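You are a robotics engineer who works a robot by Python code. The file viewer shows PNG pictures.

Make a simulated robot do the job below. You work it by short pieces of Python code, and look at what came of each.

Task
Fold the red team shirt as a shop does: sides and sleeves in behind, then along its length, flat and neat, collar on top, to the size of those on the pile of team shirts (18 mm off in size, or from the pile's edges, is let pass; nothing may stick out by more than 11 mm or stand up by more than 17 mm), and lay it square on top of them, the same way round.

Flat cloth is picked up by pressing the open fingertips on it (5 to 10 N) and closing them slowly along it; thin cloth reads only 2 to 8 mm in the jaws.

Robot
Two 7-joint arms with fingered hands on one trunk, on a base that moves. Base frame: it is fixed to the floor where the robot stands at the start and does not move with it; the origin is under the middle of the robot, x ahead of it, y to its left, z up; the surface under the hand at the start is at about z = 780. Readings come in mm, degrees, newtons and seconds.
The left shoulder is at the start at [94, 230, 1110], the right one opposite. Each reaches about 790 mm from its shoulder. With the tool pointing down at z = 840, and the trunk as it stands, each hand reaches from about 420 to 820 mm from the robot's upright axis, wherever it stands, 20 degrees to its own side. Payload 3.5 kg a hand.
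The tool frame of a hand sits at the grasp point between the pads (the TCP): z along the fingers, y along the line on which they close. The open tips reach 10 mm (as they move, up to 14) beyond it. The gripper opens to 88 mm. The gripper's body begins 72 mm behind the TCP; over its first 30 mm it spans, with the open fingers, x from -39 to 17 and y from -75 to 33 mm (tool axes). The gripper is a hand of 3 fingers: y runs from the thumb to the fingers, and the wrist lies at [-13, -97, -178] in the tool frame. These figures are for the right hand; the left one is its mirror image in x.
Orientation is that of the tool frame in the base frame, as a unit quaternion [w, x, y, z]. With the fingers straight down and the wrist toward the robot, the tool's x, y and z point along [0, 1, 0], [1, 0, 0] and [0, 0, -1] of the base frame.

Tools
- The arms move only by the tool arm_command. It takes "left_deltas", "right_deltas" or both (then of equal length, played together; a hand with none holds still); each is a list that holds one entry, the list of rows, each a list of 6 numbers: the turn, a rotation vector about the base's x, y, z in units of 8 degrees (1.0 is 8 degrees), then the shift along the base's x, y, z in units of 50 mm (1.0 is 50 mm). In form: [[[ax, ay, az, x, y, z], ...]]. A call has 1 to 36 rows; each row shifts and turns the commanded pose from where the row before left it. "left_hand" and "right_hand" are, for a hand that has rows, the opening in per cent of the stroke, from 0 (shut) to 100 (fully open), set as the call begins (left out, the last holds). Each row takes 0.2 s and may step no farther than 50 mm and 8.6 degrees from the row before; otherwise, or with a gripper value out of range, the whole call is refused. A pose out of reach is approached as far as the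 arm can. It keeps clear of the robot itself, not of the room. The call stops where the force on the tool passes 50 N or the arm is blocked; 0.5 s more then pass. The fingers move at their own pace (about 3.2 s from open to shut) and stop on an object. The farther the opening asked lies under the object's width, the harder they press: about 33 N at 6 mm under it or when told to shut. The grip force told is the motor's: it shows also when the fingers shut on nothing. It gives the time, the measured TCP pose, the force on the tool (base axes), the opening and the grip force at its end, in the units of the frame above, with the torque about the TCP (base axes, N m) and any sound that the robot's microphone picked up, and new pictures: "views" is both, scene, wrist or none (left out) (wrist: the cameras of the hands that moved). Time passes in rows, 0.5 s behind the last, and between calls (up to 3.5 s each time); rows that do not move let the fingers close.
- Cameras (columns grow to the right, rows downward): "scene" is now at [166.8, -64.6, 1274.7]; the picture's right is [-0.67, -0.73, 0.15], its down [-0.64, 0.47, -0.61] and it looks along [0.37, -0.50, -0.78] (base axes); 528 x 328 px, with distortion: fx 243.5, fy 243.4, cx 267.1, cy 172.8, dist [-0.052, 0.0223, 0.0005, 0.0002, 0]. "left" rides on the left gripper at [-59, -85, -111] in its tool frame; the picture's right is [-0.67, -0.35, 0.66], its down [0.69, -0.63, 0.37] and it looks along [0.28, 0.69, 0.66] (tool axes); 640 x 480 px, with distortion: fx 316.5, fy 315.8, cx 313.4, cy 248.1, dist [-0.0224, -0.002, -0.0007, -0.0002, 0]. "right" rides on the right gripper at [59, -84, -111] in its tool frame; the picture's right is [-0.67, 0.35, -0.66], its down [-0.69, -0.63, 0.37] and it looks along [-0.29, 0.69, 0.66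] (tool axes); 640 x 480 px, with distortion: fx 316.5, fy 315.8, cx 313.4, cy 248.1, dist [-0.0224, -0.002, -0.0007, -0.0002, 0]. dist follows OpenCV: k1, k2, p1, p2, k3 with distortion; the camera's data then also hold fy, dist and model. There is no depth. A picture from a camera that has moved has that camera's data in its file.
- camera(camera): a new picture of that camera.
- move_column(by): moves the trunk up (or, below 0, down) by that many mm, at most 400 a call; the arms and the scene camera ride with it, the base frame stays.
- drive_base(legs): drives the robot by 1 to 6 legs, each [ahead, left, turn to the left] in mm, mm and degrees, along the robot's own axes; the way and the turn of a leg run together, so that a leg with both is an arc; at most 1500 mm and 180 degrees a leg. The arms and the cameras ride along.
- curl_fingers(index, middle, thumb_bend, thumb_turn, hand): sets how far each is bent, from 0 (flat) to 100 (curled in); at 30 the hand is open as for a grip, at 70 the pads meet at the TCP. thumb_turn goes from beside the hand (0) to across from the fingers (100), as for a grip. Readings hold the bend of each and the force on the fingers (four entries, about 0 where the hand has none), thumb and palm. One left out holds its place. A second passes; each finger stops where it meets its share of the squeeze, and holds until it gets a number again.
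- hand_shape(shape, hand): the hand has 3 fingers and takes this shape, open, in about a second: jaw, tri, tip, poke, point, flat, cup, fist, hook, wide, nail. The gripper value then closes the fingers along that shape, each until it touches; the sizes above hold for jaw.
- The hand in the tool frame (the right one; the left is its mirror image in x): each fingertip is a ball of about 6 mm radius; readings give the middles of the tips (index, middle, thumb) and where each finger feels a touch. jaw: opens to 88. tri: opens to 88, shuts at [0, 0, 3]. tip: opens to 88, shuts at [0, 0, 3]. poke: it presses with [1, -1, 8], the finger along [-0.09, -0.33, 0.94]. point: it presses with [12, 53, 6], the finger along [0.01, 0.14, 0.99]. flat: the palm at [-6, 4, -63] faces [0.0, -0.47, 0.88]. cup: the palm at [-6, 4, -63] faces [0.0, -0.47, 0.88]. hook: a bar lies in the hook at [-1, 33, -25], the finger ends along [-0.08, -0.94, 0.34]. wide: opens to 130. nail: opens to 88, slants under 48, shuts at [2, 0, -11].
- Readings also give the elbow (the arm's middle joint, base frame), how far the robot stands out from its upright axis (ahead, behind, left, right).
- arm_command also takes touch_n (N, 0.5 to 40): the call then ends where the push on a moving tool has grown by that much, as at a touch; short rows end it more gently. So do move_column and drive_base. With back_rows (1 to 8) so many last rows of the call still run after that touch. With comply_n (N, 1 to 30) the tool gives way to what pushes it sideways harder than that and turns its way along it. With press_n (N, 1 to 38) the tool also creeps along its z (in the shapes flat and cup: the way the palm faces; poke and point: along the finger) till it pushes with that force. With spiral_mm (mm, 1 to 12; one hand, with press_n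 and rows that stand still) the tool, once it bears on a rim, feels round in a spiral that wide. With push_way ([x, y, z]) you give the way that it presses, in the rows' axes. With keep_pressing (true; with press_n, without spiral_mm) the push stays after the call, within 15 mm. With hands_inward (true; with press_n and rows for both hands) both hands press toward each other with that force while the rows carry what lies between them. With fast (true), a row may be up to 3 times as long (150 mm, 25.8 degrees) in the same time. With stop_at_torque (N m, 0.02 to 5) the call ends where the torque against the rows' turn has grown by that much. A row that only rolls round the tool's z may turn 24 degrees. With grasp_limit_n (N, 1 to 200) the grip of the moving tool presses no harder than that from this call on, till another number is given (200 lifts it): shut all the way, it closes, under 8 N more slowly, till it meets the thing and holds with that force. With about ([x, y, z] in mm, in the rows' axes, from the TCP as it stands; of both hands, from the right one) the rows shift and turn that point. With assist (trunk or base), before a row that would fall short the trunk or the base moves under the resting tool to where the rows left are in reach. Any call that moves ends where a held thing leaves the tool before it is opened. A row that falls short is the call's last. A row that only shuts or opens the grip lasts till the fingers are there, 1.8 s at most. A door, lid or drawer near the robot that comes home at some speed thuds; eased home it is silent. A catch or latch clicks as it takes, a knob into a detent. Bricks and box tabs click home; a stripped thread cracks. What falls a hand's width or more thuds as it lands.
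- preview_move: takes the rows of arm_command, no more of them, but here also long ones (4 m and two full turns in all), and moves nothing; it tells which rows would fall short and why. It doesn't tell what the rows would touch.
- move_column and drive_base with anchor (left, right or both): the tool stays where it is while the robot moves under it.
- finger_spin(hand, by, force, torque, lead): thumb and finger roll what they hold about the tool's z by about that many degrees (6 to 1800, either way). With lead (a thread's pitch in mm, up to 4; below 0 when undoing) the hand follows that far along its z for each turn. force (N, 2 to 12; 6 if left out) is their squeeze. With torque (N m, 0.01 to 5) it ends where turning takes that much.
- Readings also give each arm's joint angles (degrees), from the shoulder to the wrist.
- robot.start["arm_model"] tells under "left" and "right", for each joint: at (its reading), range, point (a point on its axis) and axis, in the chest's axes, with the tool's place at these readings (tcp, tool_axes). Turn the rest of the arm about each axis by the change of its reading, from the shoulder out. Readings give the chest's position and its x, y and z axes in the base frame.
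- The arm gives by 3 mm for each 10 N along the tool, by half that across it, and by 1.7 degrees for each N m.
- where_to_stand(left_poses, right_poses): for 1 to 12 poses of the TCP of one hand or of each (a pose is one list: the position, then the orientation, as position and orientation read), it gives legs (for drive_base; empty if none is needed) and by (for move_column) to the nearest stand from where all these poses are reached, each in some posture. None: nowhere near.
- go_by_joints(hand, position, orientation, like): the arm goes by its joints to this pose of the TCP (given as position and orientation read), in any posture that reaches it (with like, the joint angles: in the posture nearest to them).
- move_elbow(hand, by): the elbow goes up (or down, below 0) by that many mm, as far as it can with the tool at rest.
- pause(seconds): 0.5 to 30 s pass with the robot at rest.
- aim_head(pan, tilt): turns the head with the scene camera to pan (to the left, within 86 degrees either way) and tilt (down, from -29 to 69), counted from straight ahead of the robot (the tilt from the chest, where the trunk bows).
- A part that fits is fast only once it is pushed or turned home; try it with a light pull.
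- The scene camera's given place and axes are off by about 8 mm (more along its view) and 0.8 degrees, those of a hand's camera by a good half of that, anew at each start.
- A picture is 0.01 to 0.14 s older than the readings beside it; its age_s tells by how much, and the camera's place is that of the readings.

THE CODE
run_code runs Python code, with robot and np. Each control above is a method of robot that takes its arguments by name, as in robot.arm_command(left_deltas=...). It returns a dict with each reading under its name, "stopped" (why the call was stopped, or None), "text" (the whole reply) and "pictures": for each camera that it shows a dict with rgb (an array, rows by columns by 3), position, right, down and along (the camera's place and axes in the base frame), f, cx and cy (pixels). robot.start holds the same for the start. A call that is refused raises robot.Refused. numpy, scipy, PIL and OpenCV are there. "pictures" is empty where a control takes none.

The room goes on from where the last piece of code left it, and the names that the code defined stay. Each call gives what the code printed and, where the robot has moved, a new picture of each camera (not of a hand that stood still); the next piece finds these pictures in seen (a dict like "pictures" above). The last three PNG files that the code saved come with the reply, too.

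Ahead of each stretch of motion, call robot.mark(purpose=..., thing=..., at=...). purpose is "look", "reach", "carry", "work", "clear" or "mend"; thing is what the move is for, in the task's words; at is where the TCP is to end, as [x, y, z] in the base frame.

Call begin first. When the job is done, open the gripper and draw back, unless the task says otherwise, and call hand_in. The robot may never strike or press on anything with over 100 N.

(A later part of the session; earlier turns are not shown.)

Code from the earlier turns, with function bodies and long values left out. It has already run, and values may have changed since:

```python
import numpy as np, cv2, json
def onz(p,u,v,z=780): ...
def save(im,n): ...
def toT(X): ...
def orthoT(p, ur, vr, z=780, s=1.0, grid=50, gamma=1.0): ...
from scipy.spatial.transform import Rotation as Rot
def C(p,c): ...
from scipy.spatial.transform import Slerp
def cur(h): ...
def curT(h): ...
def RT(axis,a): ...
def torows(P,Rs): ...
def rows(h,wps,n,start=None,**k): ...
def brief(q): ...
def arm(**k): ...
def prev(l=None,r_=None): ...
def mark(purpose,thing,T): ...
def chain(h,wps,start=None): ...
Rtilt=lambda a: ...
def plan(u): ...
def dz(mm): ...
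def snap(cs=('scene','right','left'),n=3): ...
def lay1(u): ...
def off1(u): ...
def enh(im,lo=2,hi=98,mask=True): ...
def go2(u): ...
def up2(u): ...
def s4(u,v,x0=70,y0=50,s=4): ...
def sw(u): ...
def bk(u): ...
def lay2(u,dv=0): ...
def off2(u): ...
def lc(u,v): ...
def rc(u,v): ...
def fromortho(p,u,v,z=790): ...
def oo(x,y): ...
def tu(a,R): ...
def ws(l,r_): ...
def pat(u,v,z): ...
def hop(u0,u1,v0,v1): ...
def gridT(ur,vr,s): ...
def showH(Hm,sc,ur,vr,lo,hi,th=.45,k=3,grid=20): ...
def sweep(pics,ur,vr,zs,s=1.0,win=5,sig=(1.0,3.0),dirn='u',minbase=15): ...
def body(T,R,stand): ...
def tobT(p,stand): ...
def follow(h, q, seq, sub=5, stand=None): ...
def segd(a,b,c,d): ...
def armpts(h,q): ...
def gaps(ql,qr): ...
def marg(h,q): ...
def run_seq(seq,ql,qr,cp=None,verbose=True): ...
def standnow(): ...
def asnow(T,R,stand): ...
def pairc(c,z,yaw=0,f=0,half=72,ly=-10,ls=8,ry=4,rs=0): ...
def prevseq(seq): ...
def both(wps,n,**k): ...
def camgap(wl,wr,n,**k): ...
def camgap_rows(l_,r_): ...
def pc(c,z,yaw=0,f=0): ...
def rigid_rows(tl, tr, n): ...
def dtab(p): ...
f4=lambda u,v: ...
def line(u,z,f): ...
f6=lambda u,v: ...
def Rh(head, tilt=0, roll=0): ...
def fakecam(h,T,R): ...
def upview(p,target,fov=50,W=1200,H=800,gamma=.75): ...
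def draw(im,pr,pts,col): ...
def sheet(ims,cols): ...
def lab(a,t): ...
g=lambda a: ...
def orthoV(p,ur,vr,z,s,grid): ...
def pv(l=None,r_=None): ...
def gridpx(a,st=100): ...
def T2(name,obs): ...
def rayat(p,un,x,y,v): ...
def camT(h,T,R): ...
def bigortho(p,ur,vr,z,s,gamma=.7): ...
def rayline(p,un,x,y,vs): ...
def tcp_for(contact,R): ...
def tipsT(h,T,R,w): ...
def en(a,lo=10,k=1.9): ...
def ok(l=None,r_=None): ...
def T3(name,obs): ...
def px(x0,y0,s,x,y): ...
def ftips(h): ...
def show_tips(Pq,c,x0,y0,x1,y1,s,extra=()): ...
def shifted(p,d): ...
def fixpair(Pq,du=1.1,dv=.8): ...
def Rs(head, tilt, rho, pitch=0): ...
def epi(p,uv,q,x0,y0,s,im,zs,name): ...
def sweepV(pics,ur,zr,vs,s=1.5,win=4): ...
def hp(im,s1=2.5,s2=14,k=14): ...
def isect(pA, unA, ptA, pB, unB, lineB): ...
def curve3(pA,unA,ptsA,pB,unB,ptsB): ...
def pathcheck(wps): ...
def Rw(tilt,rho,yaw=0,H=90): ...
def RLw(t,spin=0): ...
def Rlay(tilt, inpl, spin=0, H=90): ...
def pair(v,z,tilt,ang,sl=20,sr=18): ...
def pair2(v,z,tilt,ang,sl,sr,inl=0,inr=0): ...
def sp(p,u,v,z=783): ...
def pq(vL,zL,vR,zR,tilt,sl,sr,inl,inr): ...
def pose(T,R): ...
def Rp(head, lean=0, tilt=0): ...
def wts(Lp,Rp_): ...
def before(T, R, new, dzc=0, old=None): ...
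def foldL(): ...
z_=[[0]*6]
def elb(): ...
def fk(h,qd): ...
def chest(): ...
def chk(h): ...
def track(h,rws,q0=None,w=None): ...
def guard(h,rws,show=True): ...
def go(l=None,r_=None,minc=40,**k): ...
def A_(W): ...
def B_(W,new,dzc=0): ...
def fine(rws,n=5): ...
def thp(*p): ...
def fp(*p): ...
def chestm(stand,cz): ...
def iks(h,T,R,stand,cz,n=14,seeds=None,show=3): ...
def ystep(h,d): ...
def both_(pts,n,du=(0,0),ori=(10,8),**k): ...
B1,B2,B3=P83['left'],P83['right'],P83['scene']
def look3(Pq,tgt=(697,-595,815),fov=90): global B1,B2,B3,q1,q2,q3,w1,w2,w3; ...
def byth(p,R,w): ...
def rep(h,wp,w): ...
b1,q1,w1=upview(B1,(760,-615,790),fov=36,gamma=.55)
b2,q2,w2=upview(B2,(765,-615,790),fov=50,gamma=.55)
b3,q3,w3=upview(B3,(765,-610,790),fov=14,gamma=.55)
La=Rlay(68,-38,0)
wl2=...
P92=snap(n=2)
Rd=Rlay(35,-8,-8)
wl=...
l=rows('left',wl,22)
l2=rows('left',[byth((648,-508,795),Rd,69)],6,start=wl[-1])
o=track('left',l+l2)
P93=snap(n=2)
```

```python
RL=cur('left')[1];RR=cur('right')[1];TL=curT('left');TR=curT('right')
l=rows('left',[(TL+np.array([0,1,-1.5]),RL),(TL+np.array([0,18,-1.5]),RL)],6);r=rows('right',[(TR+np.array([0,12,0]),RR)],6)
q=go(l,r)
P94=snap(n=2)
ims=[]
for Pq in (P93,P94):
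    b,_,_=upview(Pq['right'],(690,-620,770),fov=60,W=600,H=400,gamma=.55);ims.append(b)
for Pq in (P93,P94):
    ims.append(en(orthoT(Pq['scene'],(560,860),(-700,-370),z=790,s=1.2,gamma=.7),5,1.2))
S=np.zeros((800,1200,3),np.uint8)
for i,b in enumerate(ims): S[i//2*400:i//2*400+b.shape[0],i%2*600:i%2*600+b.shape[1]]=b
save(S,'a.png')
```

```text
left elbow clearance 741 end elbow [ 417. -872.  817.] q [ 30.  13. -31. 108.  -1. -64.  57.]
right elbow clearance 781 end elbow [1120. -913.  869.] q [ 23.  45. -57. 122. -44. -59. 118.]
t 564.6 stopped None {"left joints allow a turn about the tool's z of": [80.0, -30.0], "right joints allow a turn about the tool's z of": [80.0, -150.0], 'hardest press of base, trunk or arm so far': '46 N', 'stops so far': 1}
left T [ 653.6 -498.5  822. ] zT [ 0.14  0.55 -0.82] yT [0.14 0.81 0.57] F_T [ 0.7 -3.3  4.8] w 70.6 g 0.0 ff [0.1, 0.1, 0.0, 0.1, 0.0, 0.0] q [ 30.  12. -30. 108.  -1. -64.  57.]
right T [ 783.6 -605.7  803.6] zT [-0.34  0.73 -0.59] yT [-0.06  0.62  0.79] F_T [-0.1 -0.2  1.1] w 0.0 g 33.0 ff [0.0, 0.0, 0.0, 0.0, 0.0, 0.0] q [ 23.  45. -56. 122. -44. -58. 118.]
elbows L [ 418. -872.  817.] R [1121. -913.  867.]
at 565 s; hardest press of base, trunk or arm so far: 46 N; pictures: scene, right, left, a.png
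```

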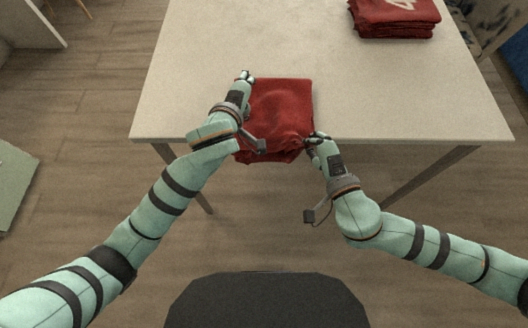

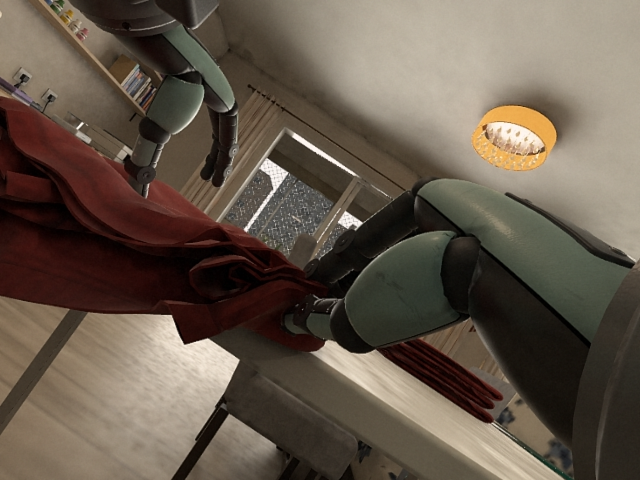

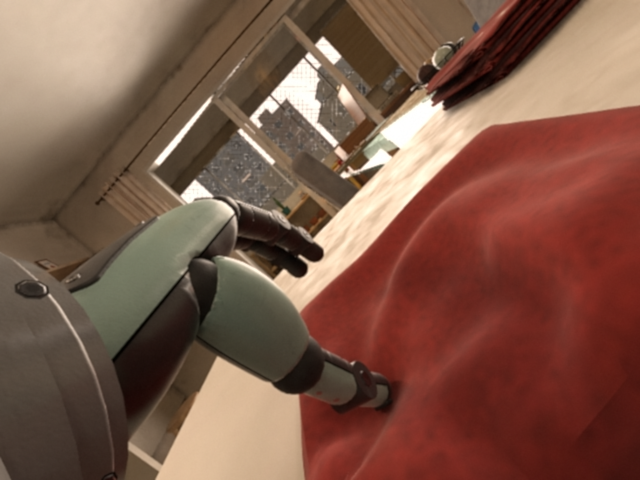

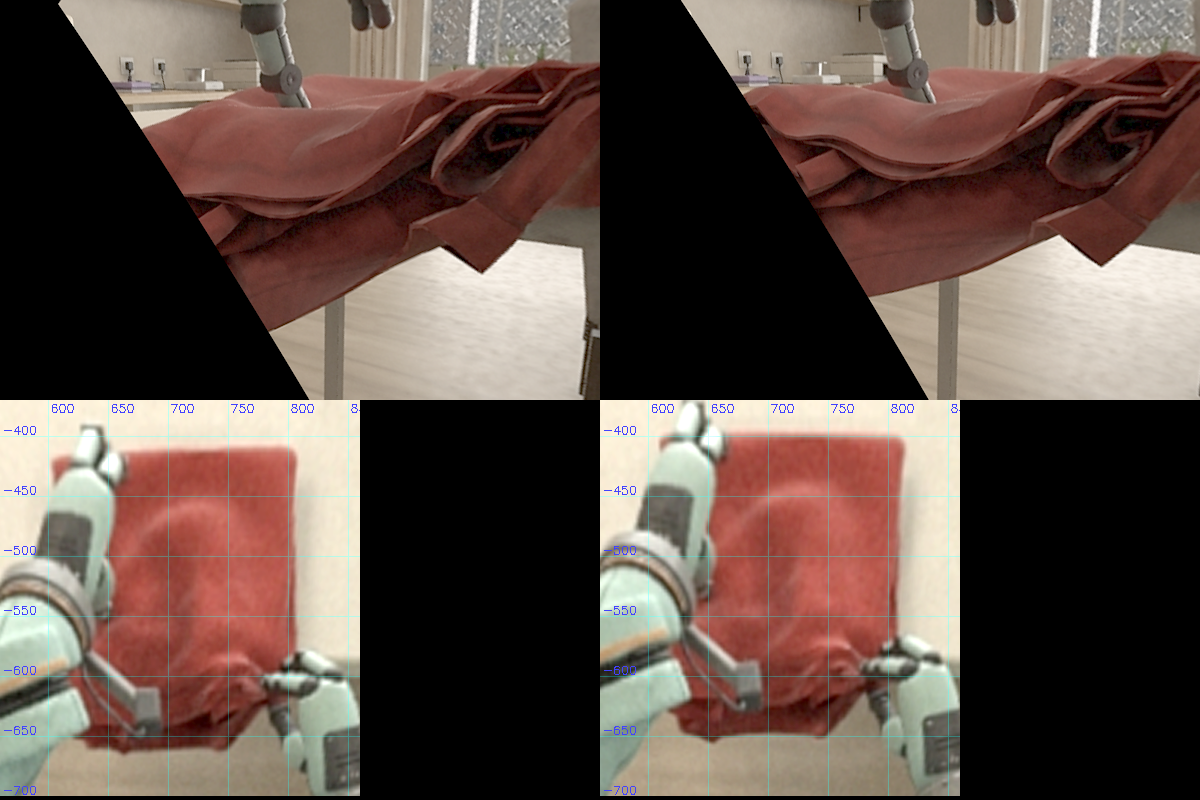

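```python
l=rows('left',[(TL+np.array([0,40,-1.3]),RL)],6);r=rows('right',[(TR+np.array([0,30,0]),RR)],6)
q=go(l,r)
mark('reach','open end of the folded red shirt, left corner',(624,-580,798))
wl=[byth((647,-511,825),Rd,69),byth((635,-600,835),Rlay(48,-12,-4),69),byth((622,-650,800),Rlay(58,-15,0),69),byth((622,-645,765),Rlay(62,-15,0),69)]
l=rows('left',wl,18);q=go(l,None)
P95=snap(n=2);look3(P95,(670,-600,785),fov=90)
```

```text
left elbow clearance 747 end elbow [ 419. -856.  824.] q [ 33.  13. -30. 103.  -0. -61.  57.]
right elbow clearance 781 end elbow [1117. -902.  870.] q [ 25.  44. -56. 120. -43. -57. 118.]
t 566.6 stopped None {"left joints allow a turn about the tool's z of": [70.0, -30.0], "right joints allow a turn about the tool's z of": [80.0, -160.0], 'hardest press of base, trunk or arm so far': '46 N', 'stops so far': 1}
left T [ 653.1 -476.3  821.8] zT [ 0.14  0.55 -0.82] yT [0.14 0.81 0.57] F_T [ 0.1 -2.3  4.1] w 67.8 g 0.0 ff [0.1, 0.0, 0.0, 0.1, 0.1, 0.0] q [ 33.  13. -29. 103.  -0. -62.  57.]
right T [ 784.5 -588.3  804.3] zT [-0.34  0.73 -0.59] yT [-0.06  0.62  0.79] F_T [0.8 0.3 1.7] w 0.0 g 32.7 ff [0.0, 0.0, 0.1, 0.1, 0.0, 0.1] q [ 25.  45. -56. 120. -42. -58. 119.]
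elbows L [ 420. -856.  825.] R [1119. -900.  872.]
left elbow clearance 727 end elbow [  398. -1061.   801.] q [ -4.  13. -34. 116. -94. -27. 114.]
t 570.8 stopped None {"left joints allow a turn about the tool's z of": [200.0, -30.0], 'hardest press of base, trunk or arm so far': '46 N', 'stops so far': 1}
left T [ 621.5 -627.   802.6] zT [ 0.26  0.86 -0.45] yT [0.   0.46 0.89] F_T [-0.6 -1.2  1.5] w 71.4 g 0.0 ff [0.0, 0.0, 0.0, 0.0, 0.1, 0.1] q [ -3.  14. -35. 115. -93. -28. 115.]
right T [ 784.2 -588.1  804.2] zT [-0.34  0.73 -0.6 ] yT [-0.06  0.62  0.79] F_T [-0.7  0.5  1. ] w 0.0 g 33.2 ff [0.0, 0.0, 0.0, 0.0, 0.0, 0.0] q [ 25.  45. -56. 120. -42. -58. 119.]
elbows L [  393. -1055.   801.] R [1119. -900.  872.]
at 571 s; hardest press of base, trunk or arm so far: 46 N; pictures: scene, right, left, a.png, b.png, c.png
```

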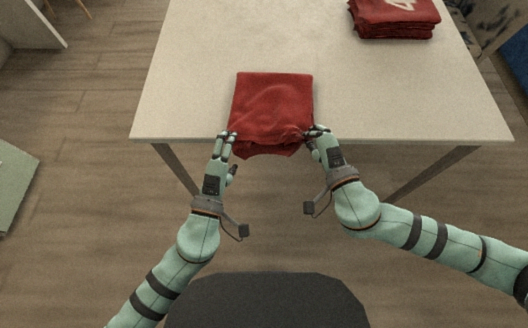

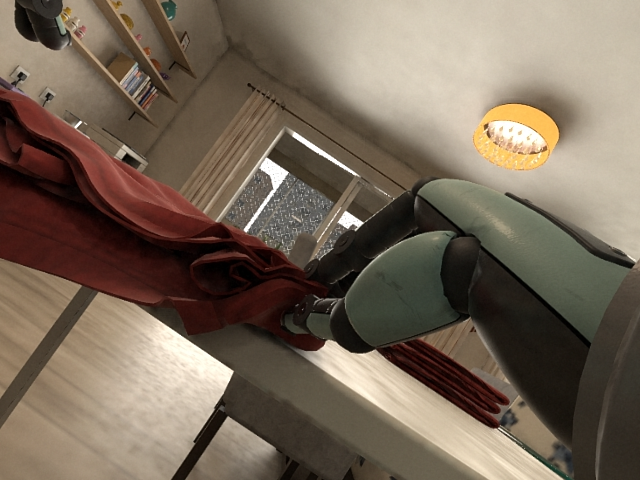

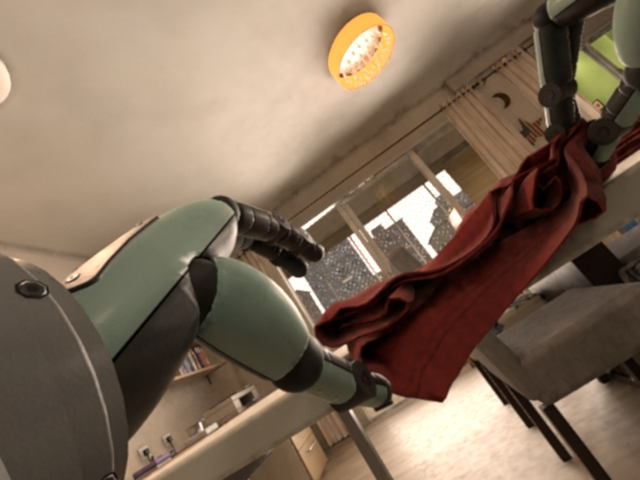

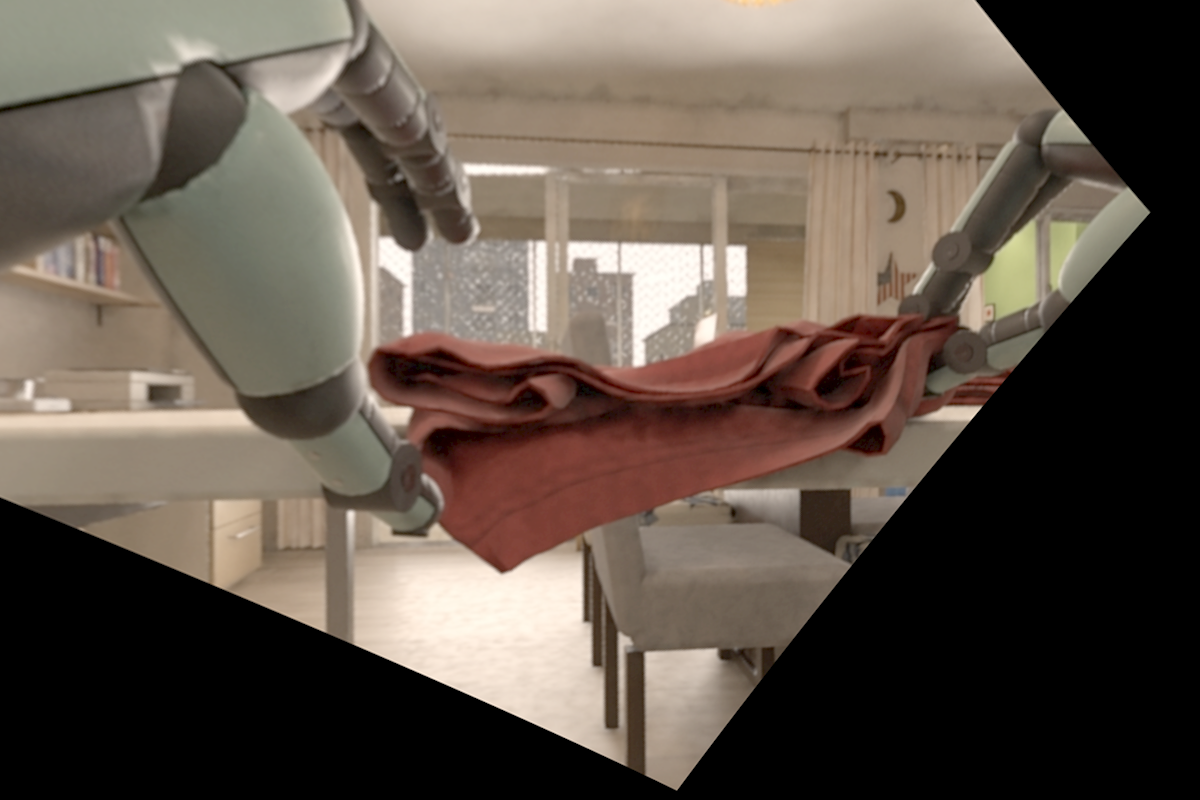

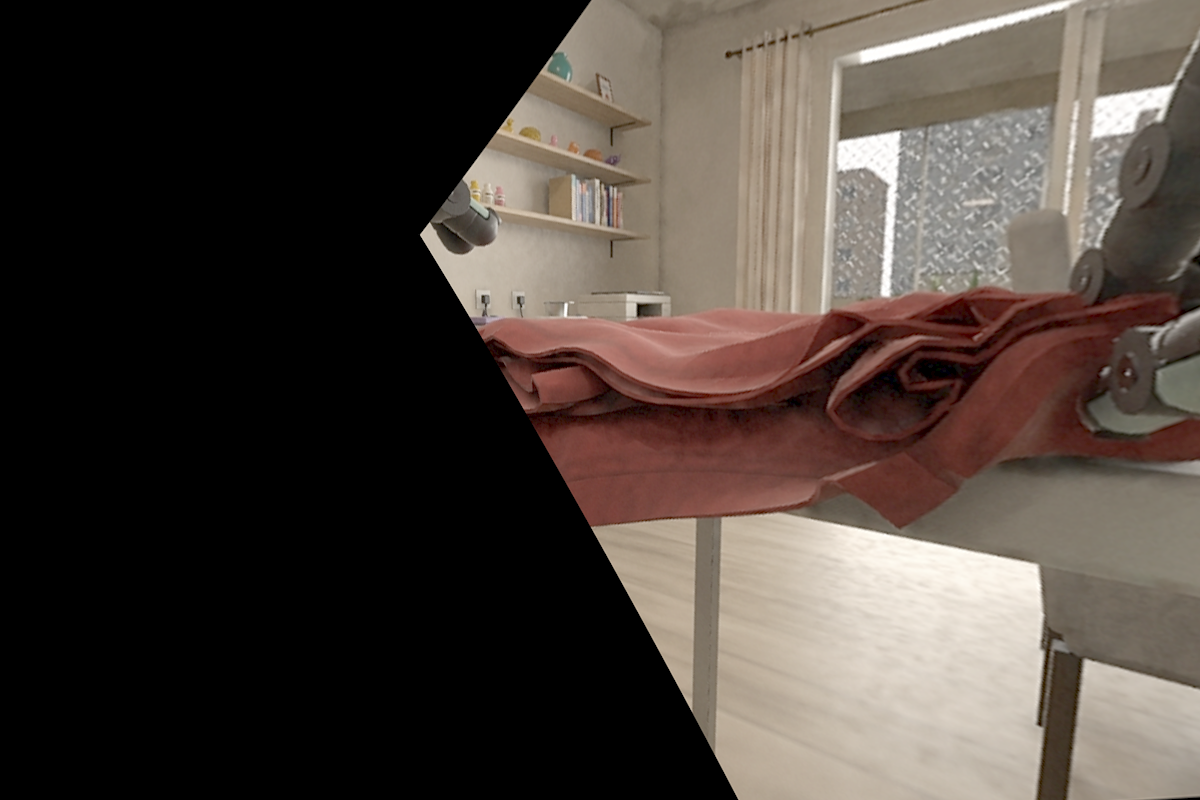

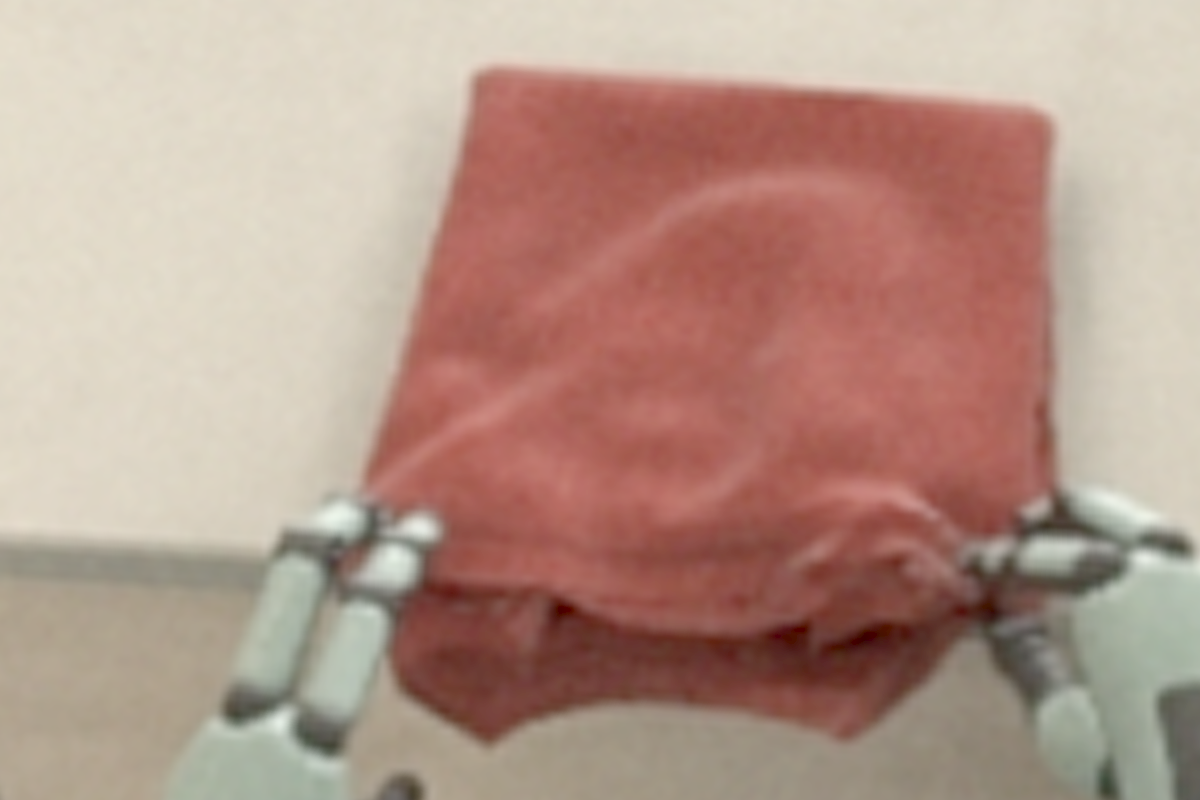

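```python
T2('L tip',[(B1,w1,503,573),(B3,w3,490,745)])
T2('L sh corner',[(B1,w1,412,445),(B3,w3,392,668)])
T2('L flap corner',[(B1,w1,560,408),(B2,w2,540,403),(B3,w3,535,640)])
T2('L hem peak',[(B1,w1,415,335),(B2,w2,492,332)])
T2('R tip',[(B1,w1,885,455),(B2,w2,900,528),(B3,w3,848,742)])
print('hem outer',[rayat(B1,w1,370,372,v) for v in (-590,-600,-610)])
print('shoulder outer at table edge',rayat(B1,w1,411,412,-582),rayat(B1,w1,408,435,-600),rayat(B1,w1,408,435,-612))
print([toT(onz(B3,*w3(x,y),z=795)).round().tolist() for x,y in [(478,72),(750,84),(1050,112)]])
print('left edge',[toT(onz(B3,*w3(x,y),z=795)).round().tolist() for x,y in [(448,210),(410,350),(368,480),(345,570)]])
print('right edge',[toT(onz(B3,*w3(x,y),z=795)).round().tolist() for x,y in [(1050,200),(1050,350),(1055,470)]])
b1,q1,w1=upview(B1,(630,-600,785),fov=40,gamma=.5);save(b1,'a.png')
b3,q3,w3=upview(B3,(640,-595,785),fov=14,gamma=.55);save(b3,'c.png')
```

```text
L tip [ 641.8 -613.9  736.2] [0.8, 0.8]
L sh corner [ 615.4 -610.3  772.2] [0.0, 0.0]
L flap corner [ 656.1 -607.1  783.6] [1.5, 2.3, 1.9]
L hem peak [ 612.1 -587.7  804.6] [1.3, 1.3]
R tip [ 750.3 -622.   769.5] [0.4, 4.1, 4.0]
hem outer [array([ 598.6, -590. ,  793.8]), array([ 601.2, -600. ,  793.3]), array([ 603.8, -610. ,  792.8])]
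shoulder outer at table edge [ 609.6 -582.   781.1] [ 612.2 -600.   774.5] [ 614.6 -612.   775.1]
[[617.0, -383.0, 795.0], [712.0, -383.0, 795.0], [815.0, -390.0, 795.0]]
left edge [[614.0, -450.0, 795.0], [610.0, -510.0, 795.0], [604.0, -561.0, 795.0], [601.0, -592.0, 795.0]]
right edge [[812.0, -432.0, 795.0], [808.0, -497.0, 795.0], [806.0, -543.0, 795.0]]
at 571 s; hardest press of base, trunk or arm so far: 46 N; pictures: a.png, c.png
```

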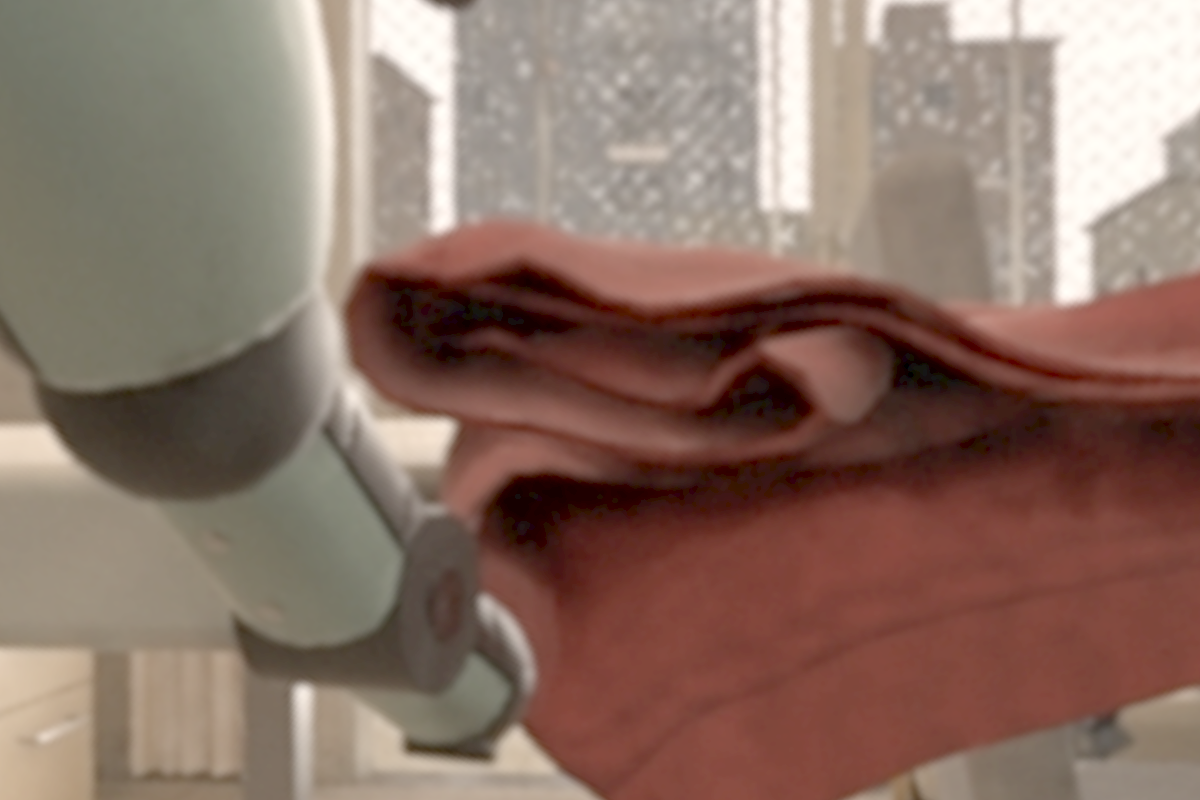

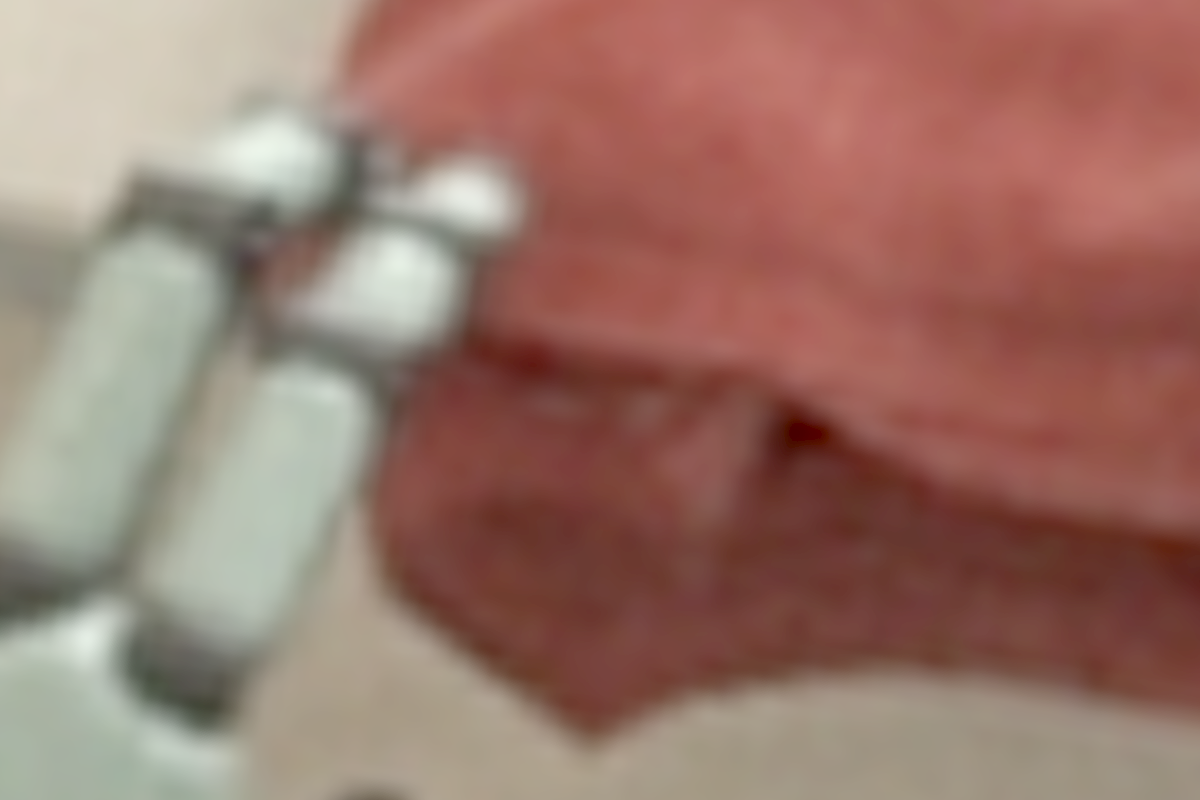

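```python
Ls=Rlay(66,-14,0)
wl=[byth((629,-634,738),Ls,70),byth((632,-612,732),Ls,70),byth((632,-594,735),Ls,70),byth((632,-597,750),Ls,70),byth((631,-603,766),Rlay(65,-14,2),70),byth((629,-606,782),Rlay(62,-15,5),70),byth((627,-600,792),Rlay(60,-16,7),70)]
l=rows('left',wl,18);q=go(l,None,touch_n=12)
print([t.round() for t in ftips('left')])
P96=snap(n=2);look3(P96,(660,-600,790),fov=70)
```

```text
left elbow clearance 705 end elbow [  433. -1030.   792.] q [  1.   6. -28. 114. -76. -24.  99.]
t 576.8 stopped None {"left joints allow a turn about the tool's z of": [210.0, -30.0], 'hardest press of base, trunk or arm so far': '46 N', 'stops so far': 1}
left T [ 621.2 -581.5  829.2] zT [ 0.28  0.85 -0.45] yT [-0.12  0.49  0.86] F_T [ 0.8 -0.5  0.1] w 71.4 g 0.1 ff [0.1, 0.0, 0.0, 0.0, 0.0, 0.0] q [  4.  12. -32. 114. -74. -31. 105.]
right T [ 784.3 -588.1  804.2] zT [-0.34  0.73 -0.59] yT [-0.06  0.61  0.79] F_T [-0.1  0.5  1.2] w 0.0 g 32.8 ff [0.0, 0.0, 0.0, 0.1, 0.0, 0.0] q [ 25.  45. -56. 120. -42. -58. 119.]
elbows L [  406. -1013.   794.] R [1119. -900.  872.]
[array([ 622., -560.,  864.]), array([ 608., -557.,  862.]), array([ 627., -600.,  791.])]
at 577 s; hardest press of base, trunk or arm so far: 46 N; pictures: scene, left, a.png, b.png, c.png
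```

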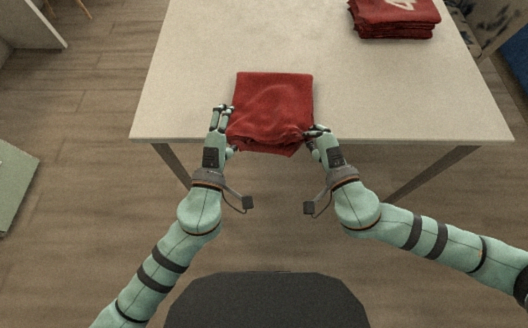

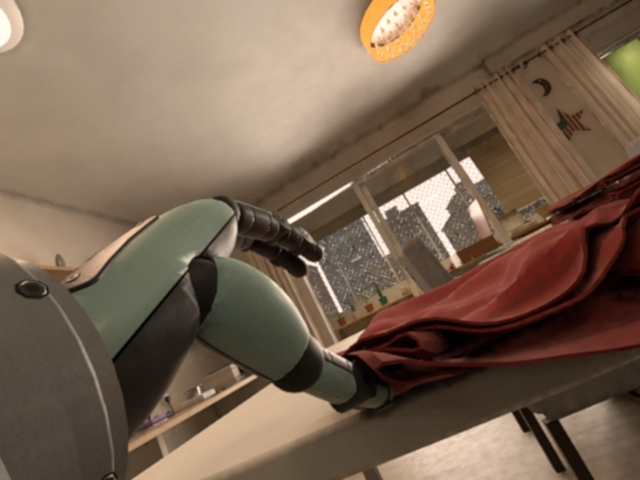

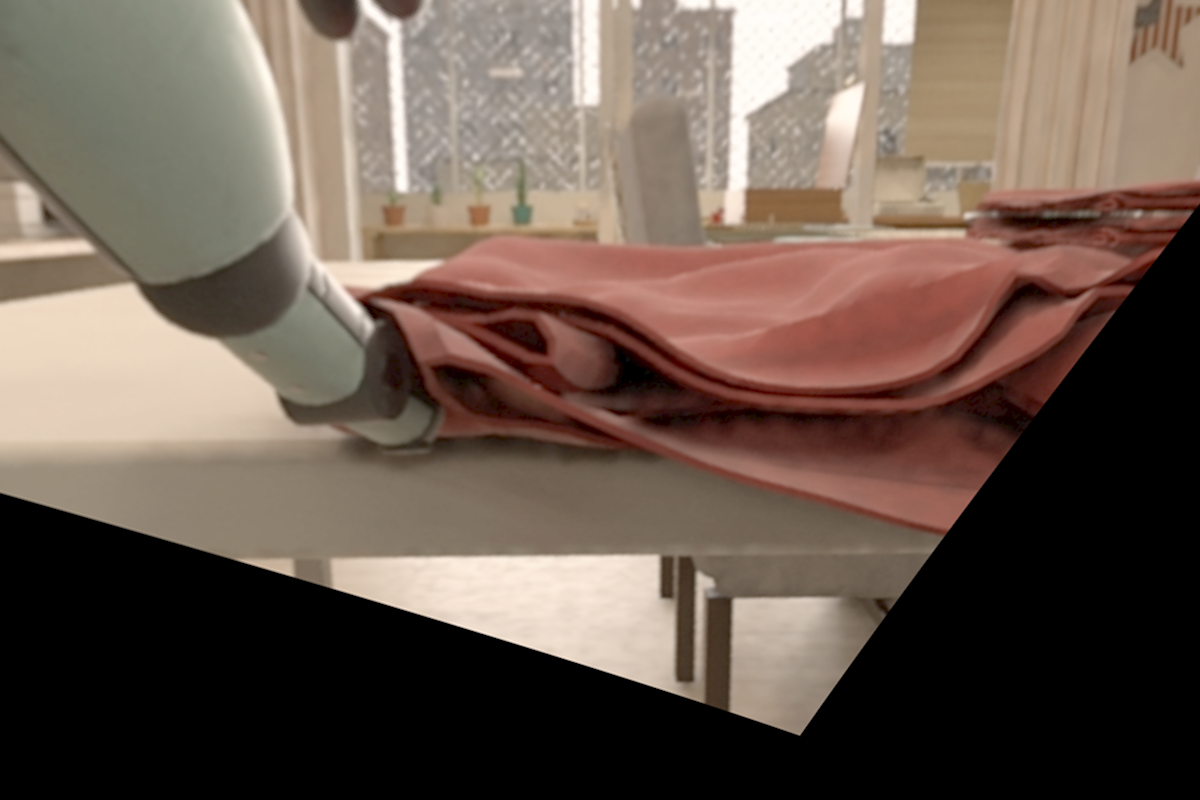

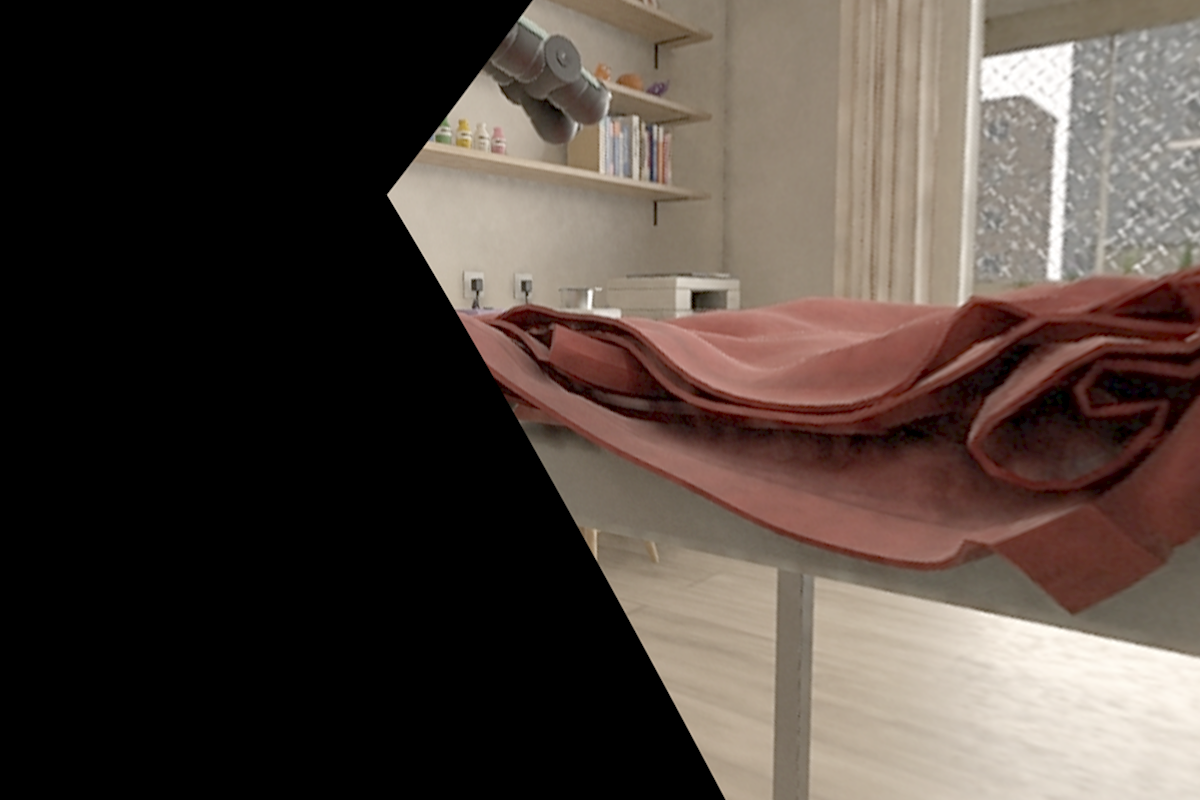

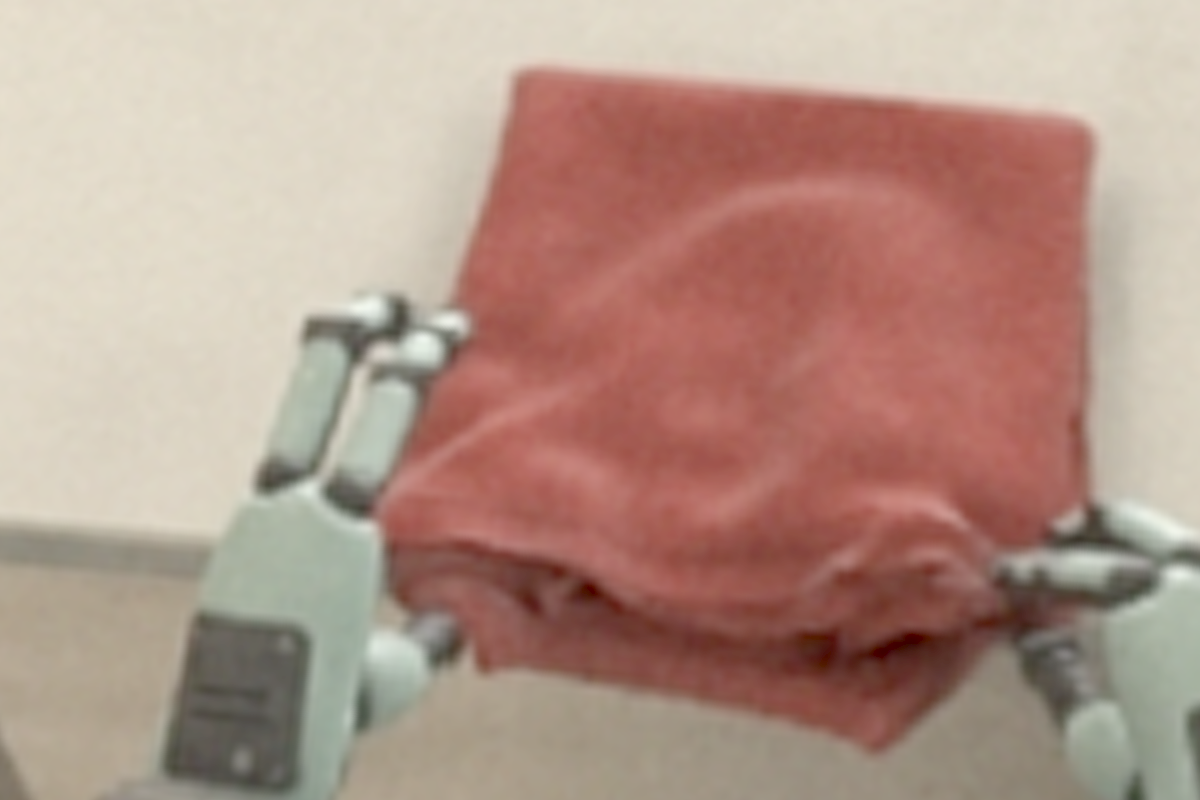

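```python
T2('L tip',[(B1,w1,415,360),(B3,w3,480,672)])
T2('hem wave',[(B1,w1,565,296),(B2,w2,527,306),(B3,w3,500,545)])
for n_,x,y,z in [('hem edge',400,548,805),('hem edge',450,543,805),('hem outer',378,510,802),('sh corner',392,595,802),('sh edge',430,620,802)]:
    print(n_,toT(onz(B3,*w3(x,y),z=z)).round())
b1,q1,w1=upview(B1,(630,-600,795),fov=36,gamma=.5);cv2.circle(b1,q1(ftips('left')[2]),4,(0,255,0),1);save(b1,'a.png')
b3,q3,w3=upview(B3,(635,-595,795),fov=14,gamma=.55)
for p in [(627,-600,800),(622,-585,805),(610,-600,802)]: cv2.circle(b3,q3(p),4,(0,255,0),1)
save(b3,'c.png')
```

```text
L tip [ 636.  -627.6  801.4] [0.8, 0.8]
hem wave [ 644.4 -597.7  810. ] [10.3, 5.5, 7.9]
hem edge [ 610. -592.  805.]
hem edge [ 623. -589.  805.]
hem outer [ 601. -578.  802.]
sh corner [ 609. -606.  802.]
sh edge [ 621. -613.  802.]
at 577 s; hardest press of base, trunk or arm so far: 46 N; pictures: a.png, c.png
```

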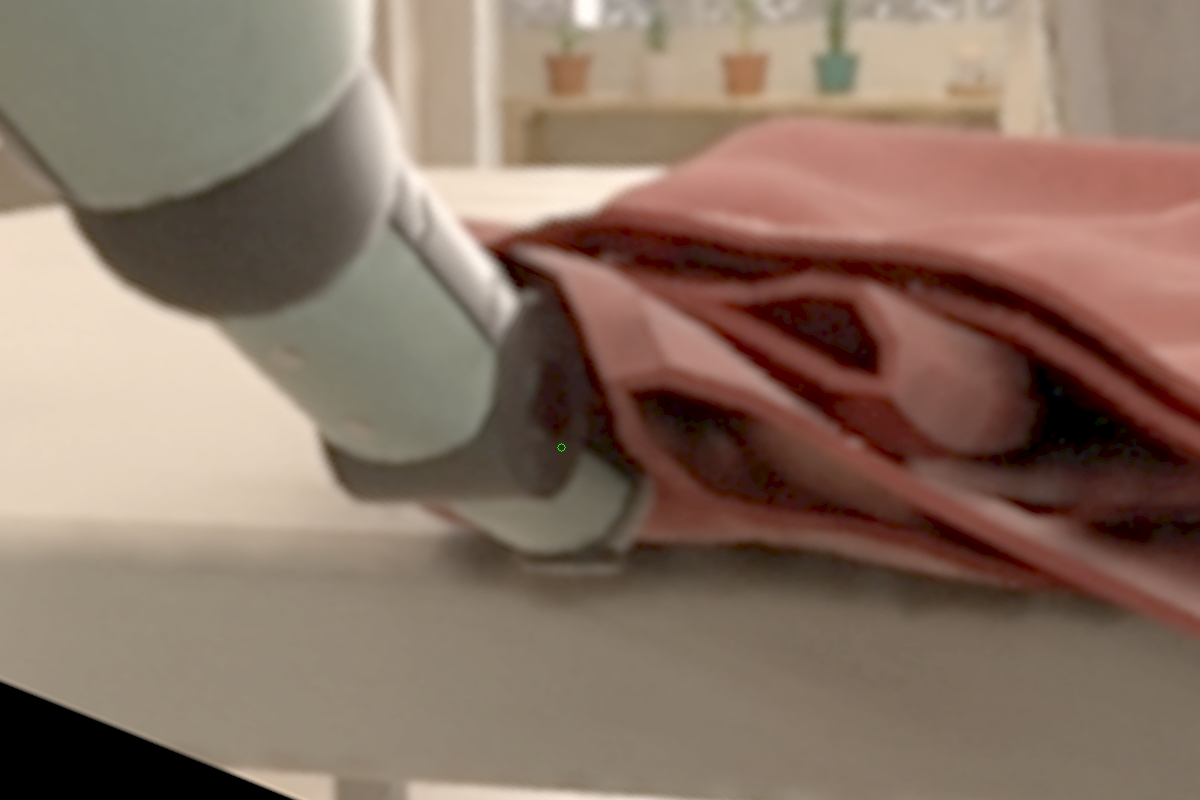

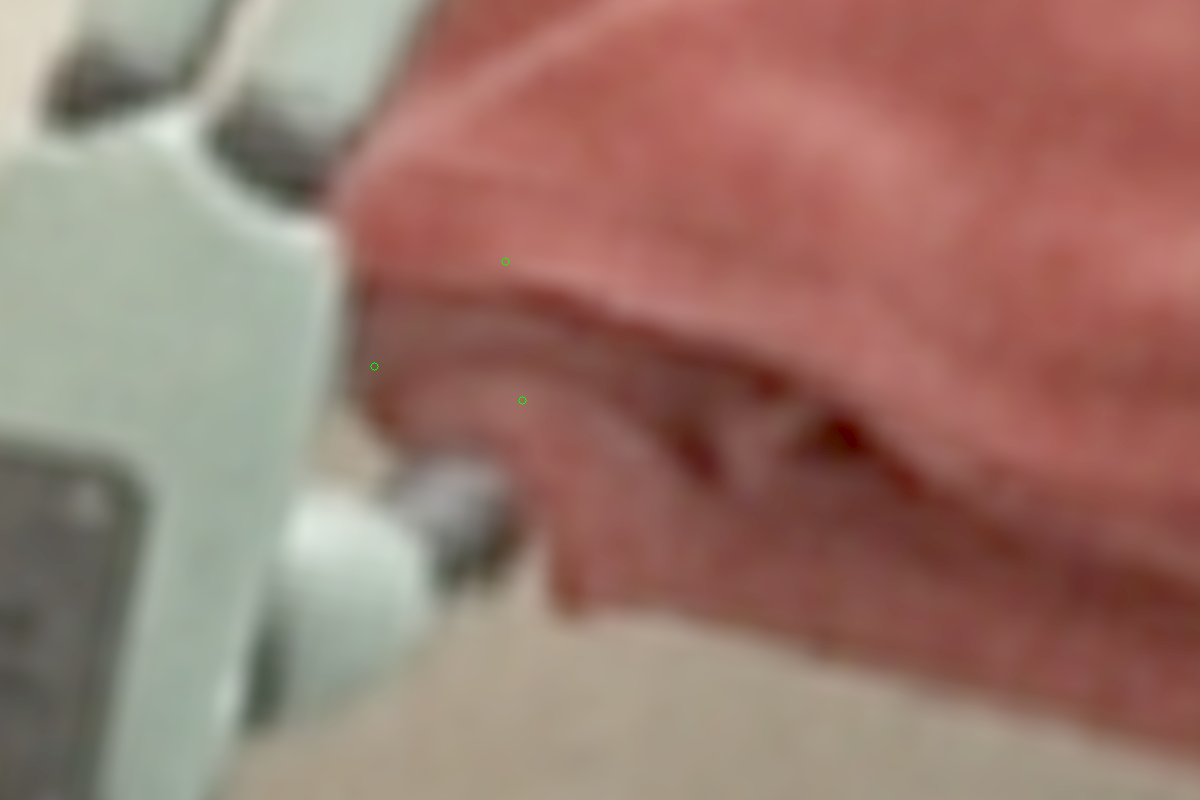

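```python
Lc=Rlay(54,-18,8)
th0=ftips('left')[2];th1=np.array([623,-590,798.])
R0=cur('left')[1];sl=Slerp([0,1],Rot.from_matrix([R0,Lc]))
wps=[]
for i in range(1,16):
    t=min(1,i/7);w=max(0,71-5.5*i);wps.append(byth(th0+(th1-th0)*t,sl(t).as_matrix(),w))
l=chain('left',wps)
q=go(l,None,left_hand=0)
P97=snap(n=2);look3(P97,(690,-590,795),fov=90)
```

```text
left elbow clearance 723 end elbow [  403. -1021.   794.] q [  3.  12. -32. 115. -64. -31.  99.]
t 580.4 stopped None {'left_mean force': [-0.37, -0.04, 2.57], 'right_mean force': [0.01, 0.52, 1.24], "left joints allow a turn about the tool's z of": [220.0, -30.0], 'hardest press of base, trunk or arm so far': '46 N', 'stops so far': 1}
left T [ 620.9 -588.8  805.6] zT [ 0.3   0.8  -0.53] yT [-0.15  0.58  0.8 ] F_T [-0.3 -0.1  2.6] w 0.0 g 33.0 ff [0.0, 0.0, 0.1, 0.0, 0.0, 0.0] q [  3.  12. -32. 115. -63. -31.  98.]
right T [ 784.3 -588.1  804.2] zT [-0.34  0.73 -0.59] yT [-0.06  0.61  0.79] F_T [-0.1  0.5  1.2] w 0.0 g 32.6 ff [0.0, 0.0, 0.1, 0.1, 0.1, 0.0] q [ 25.  45. -56. 120. -42. -58. 119.]
elbows L [  408. -1023.   794.] R [1119. -900.  872.]
at 581 s; hardest press of base, trunk or arm so far: 46 N; pictures: scene, left, a.png, b.png, c.png
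```

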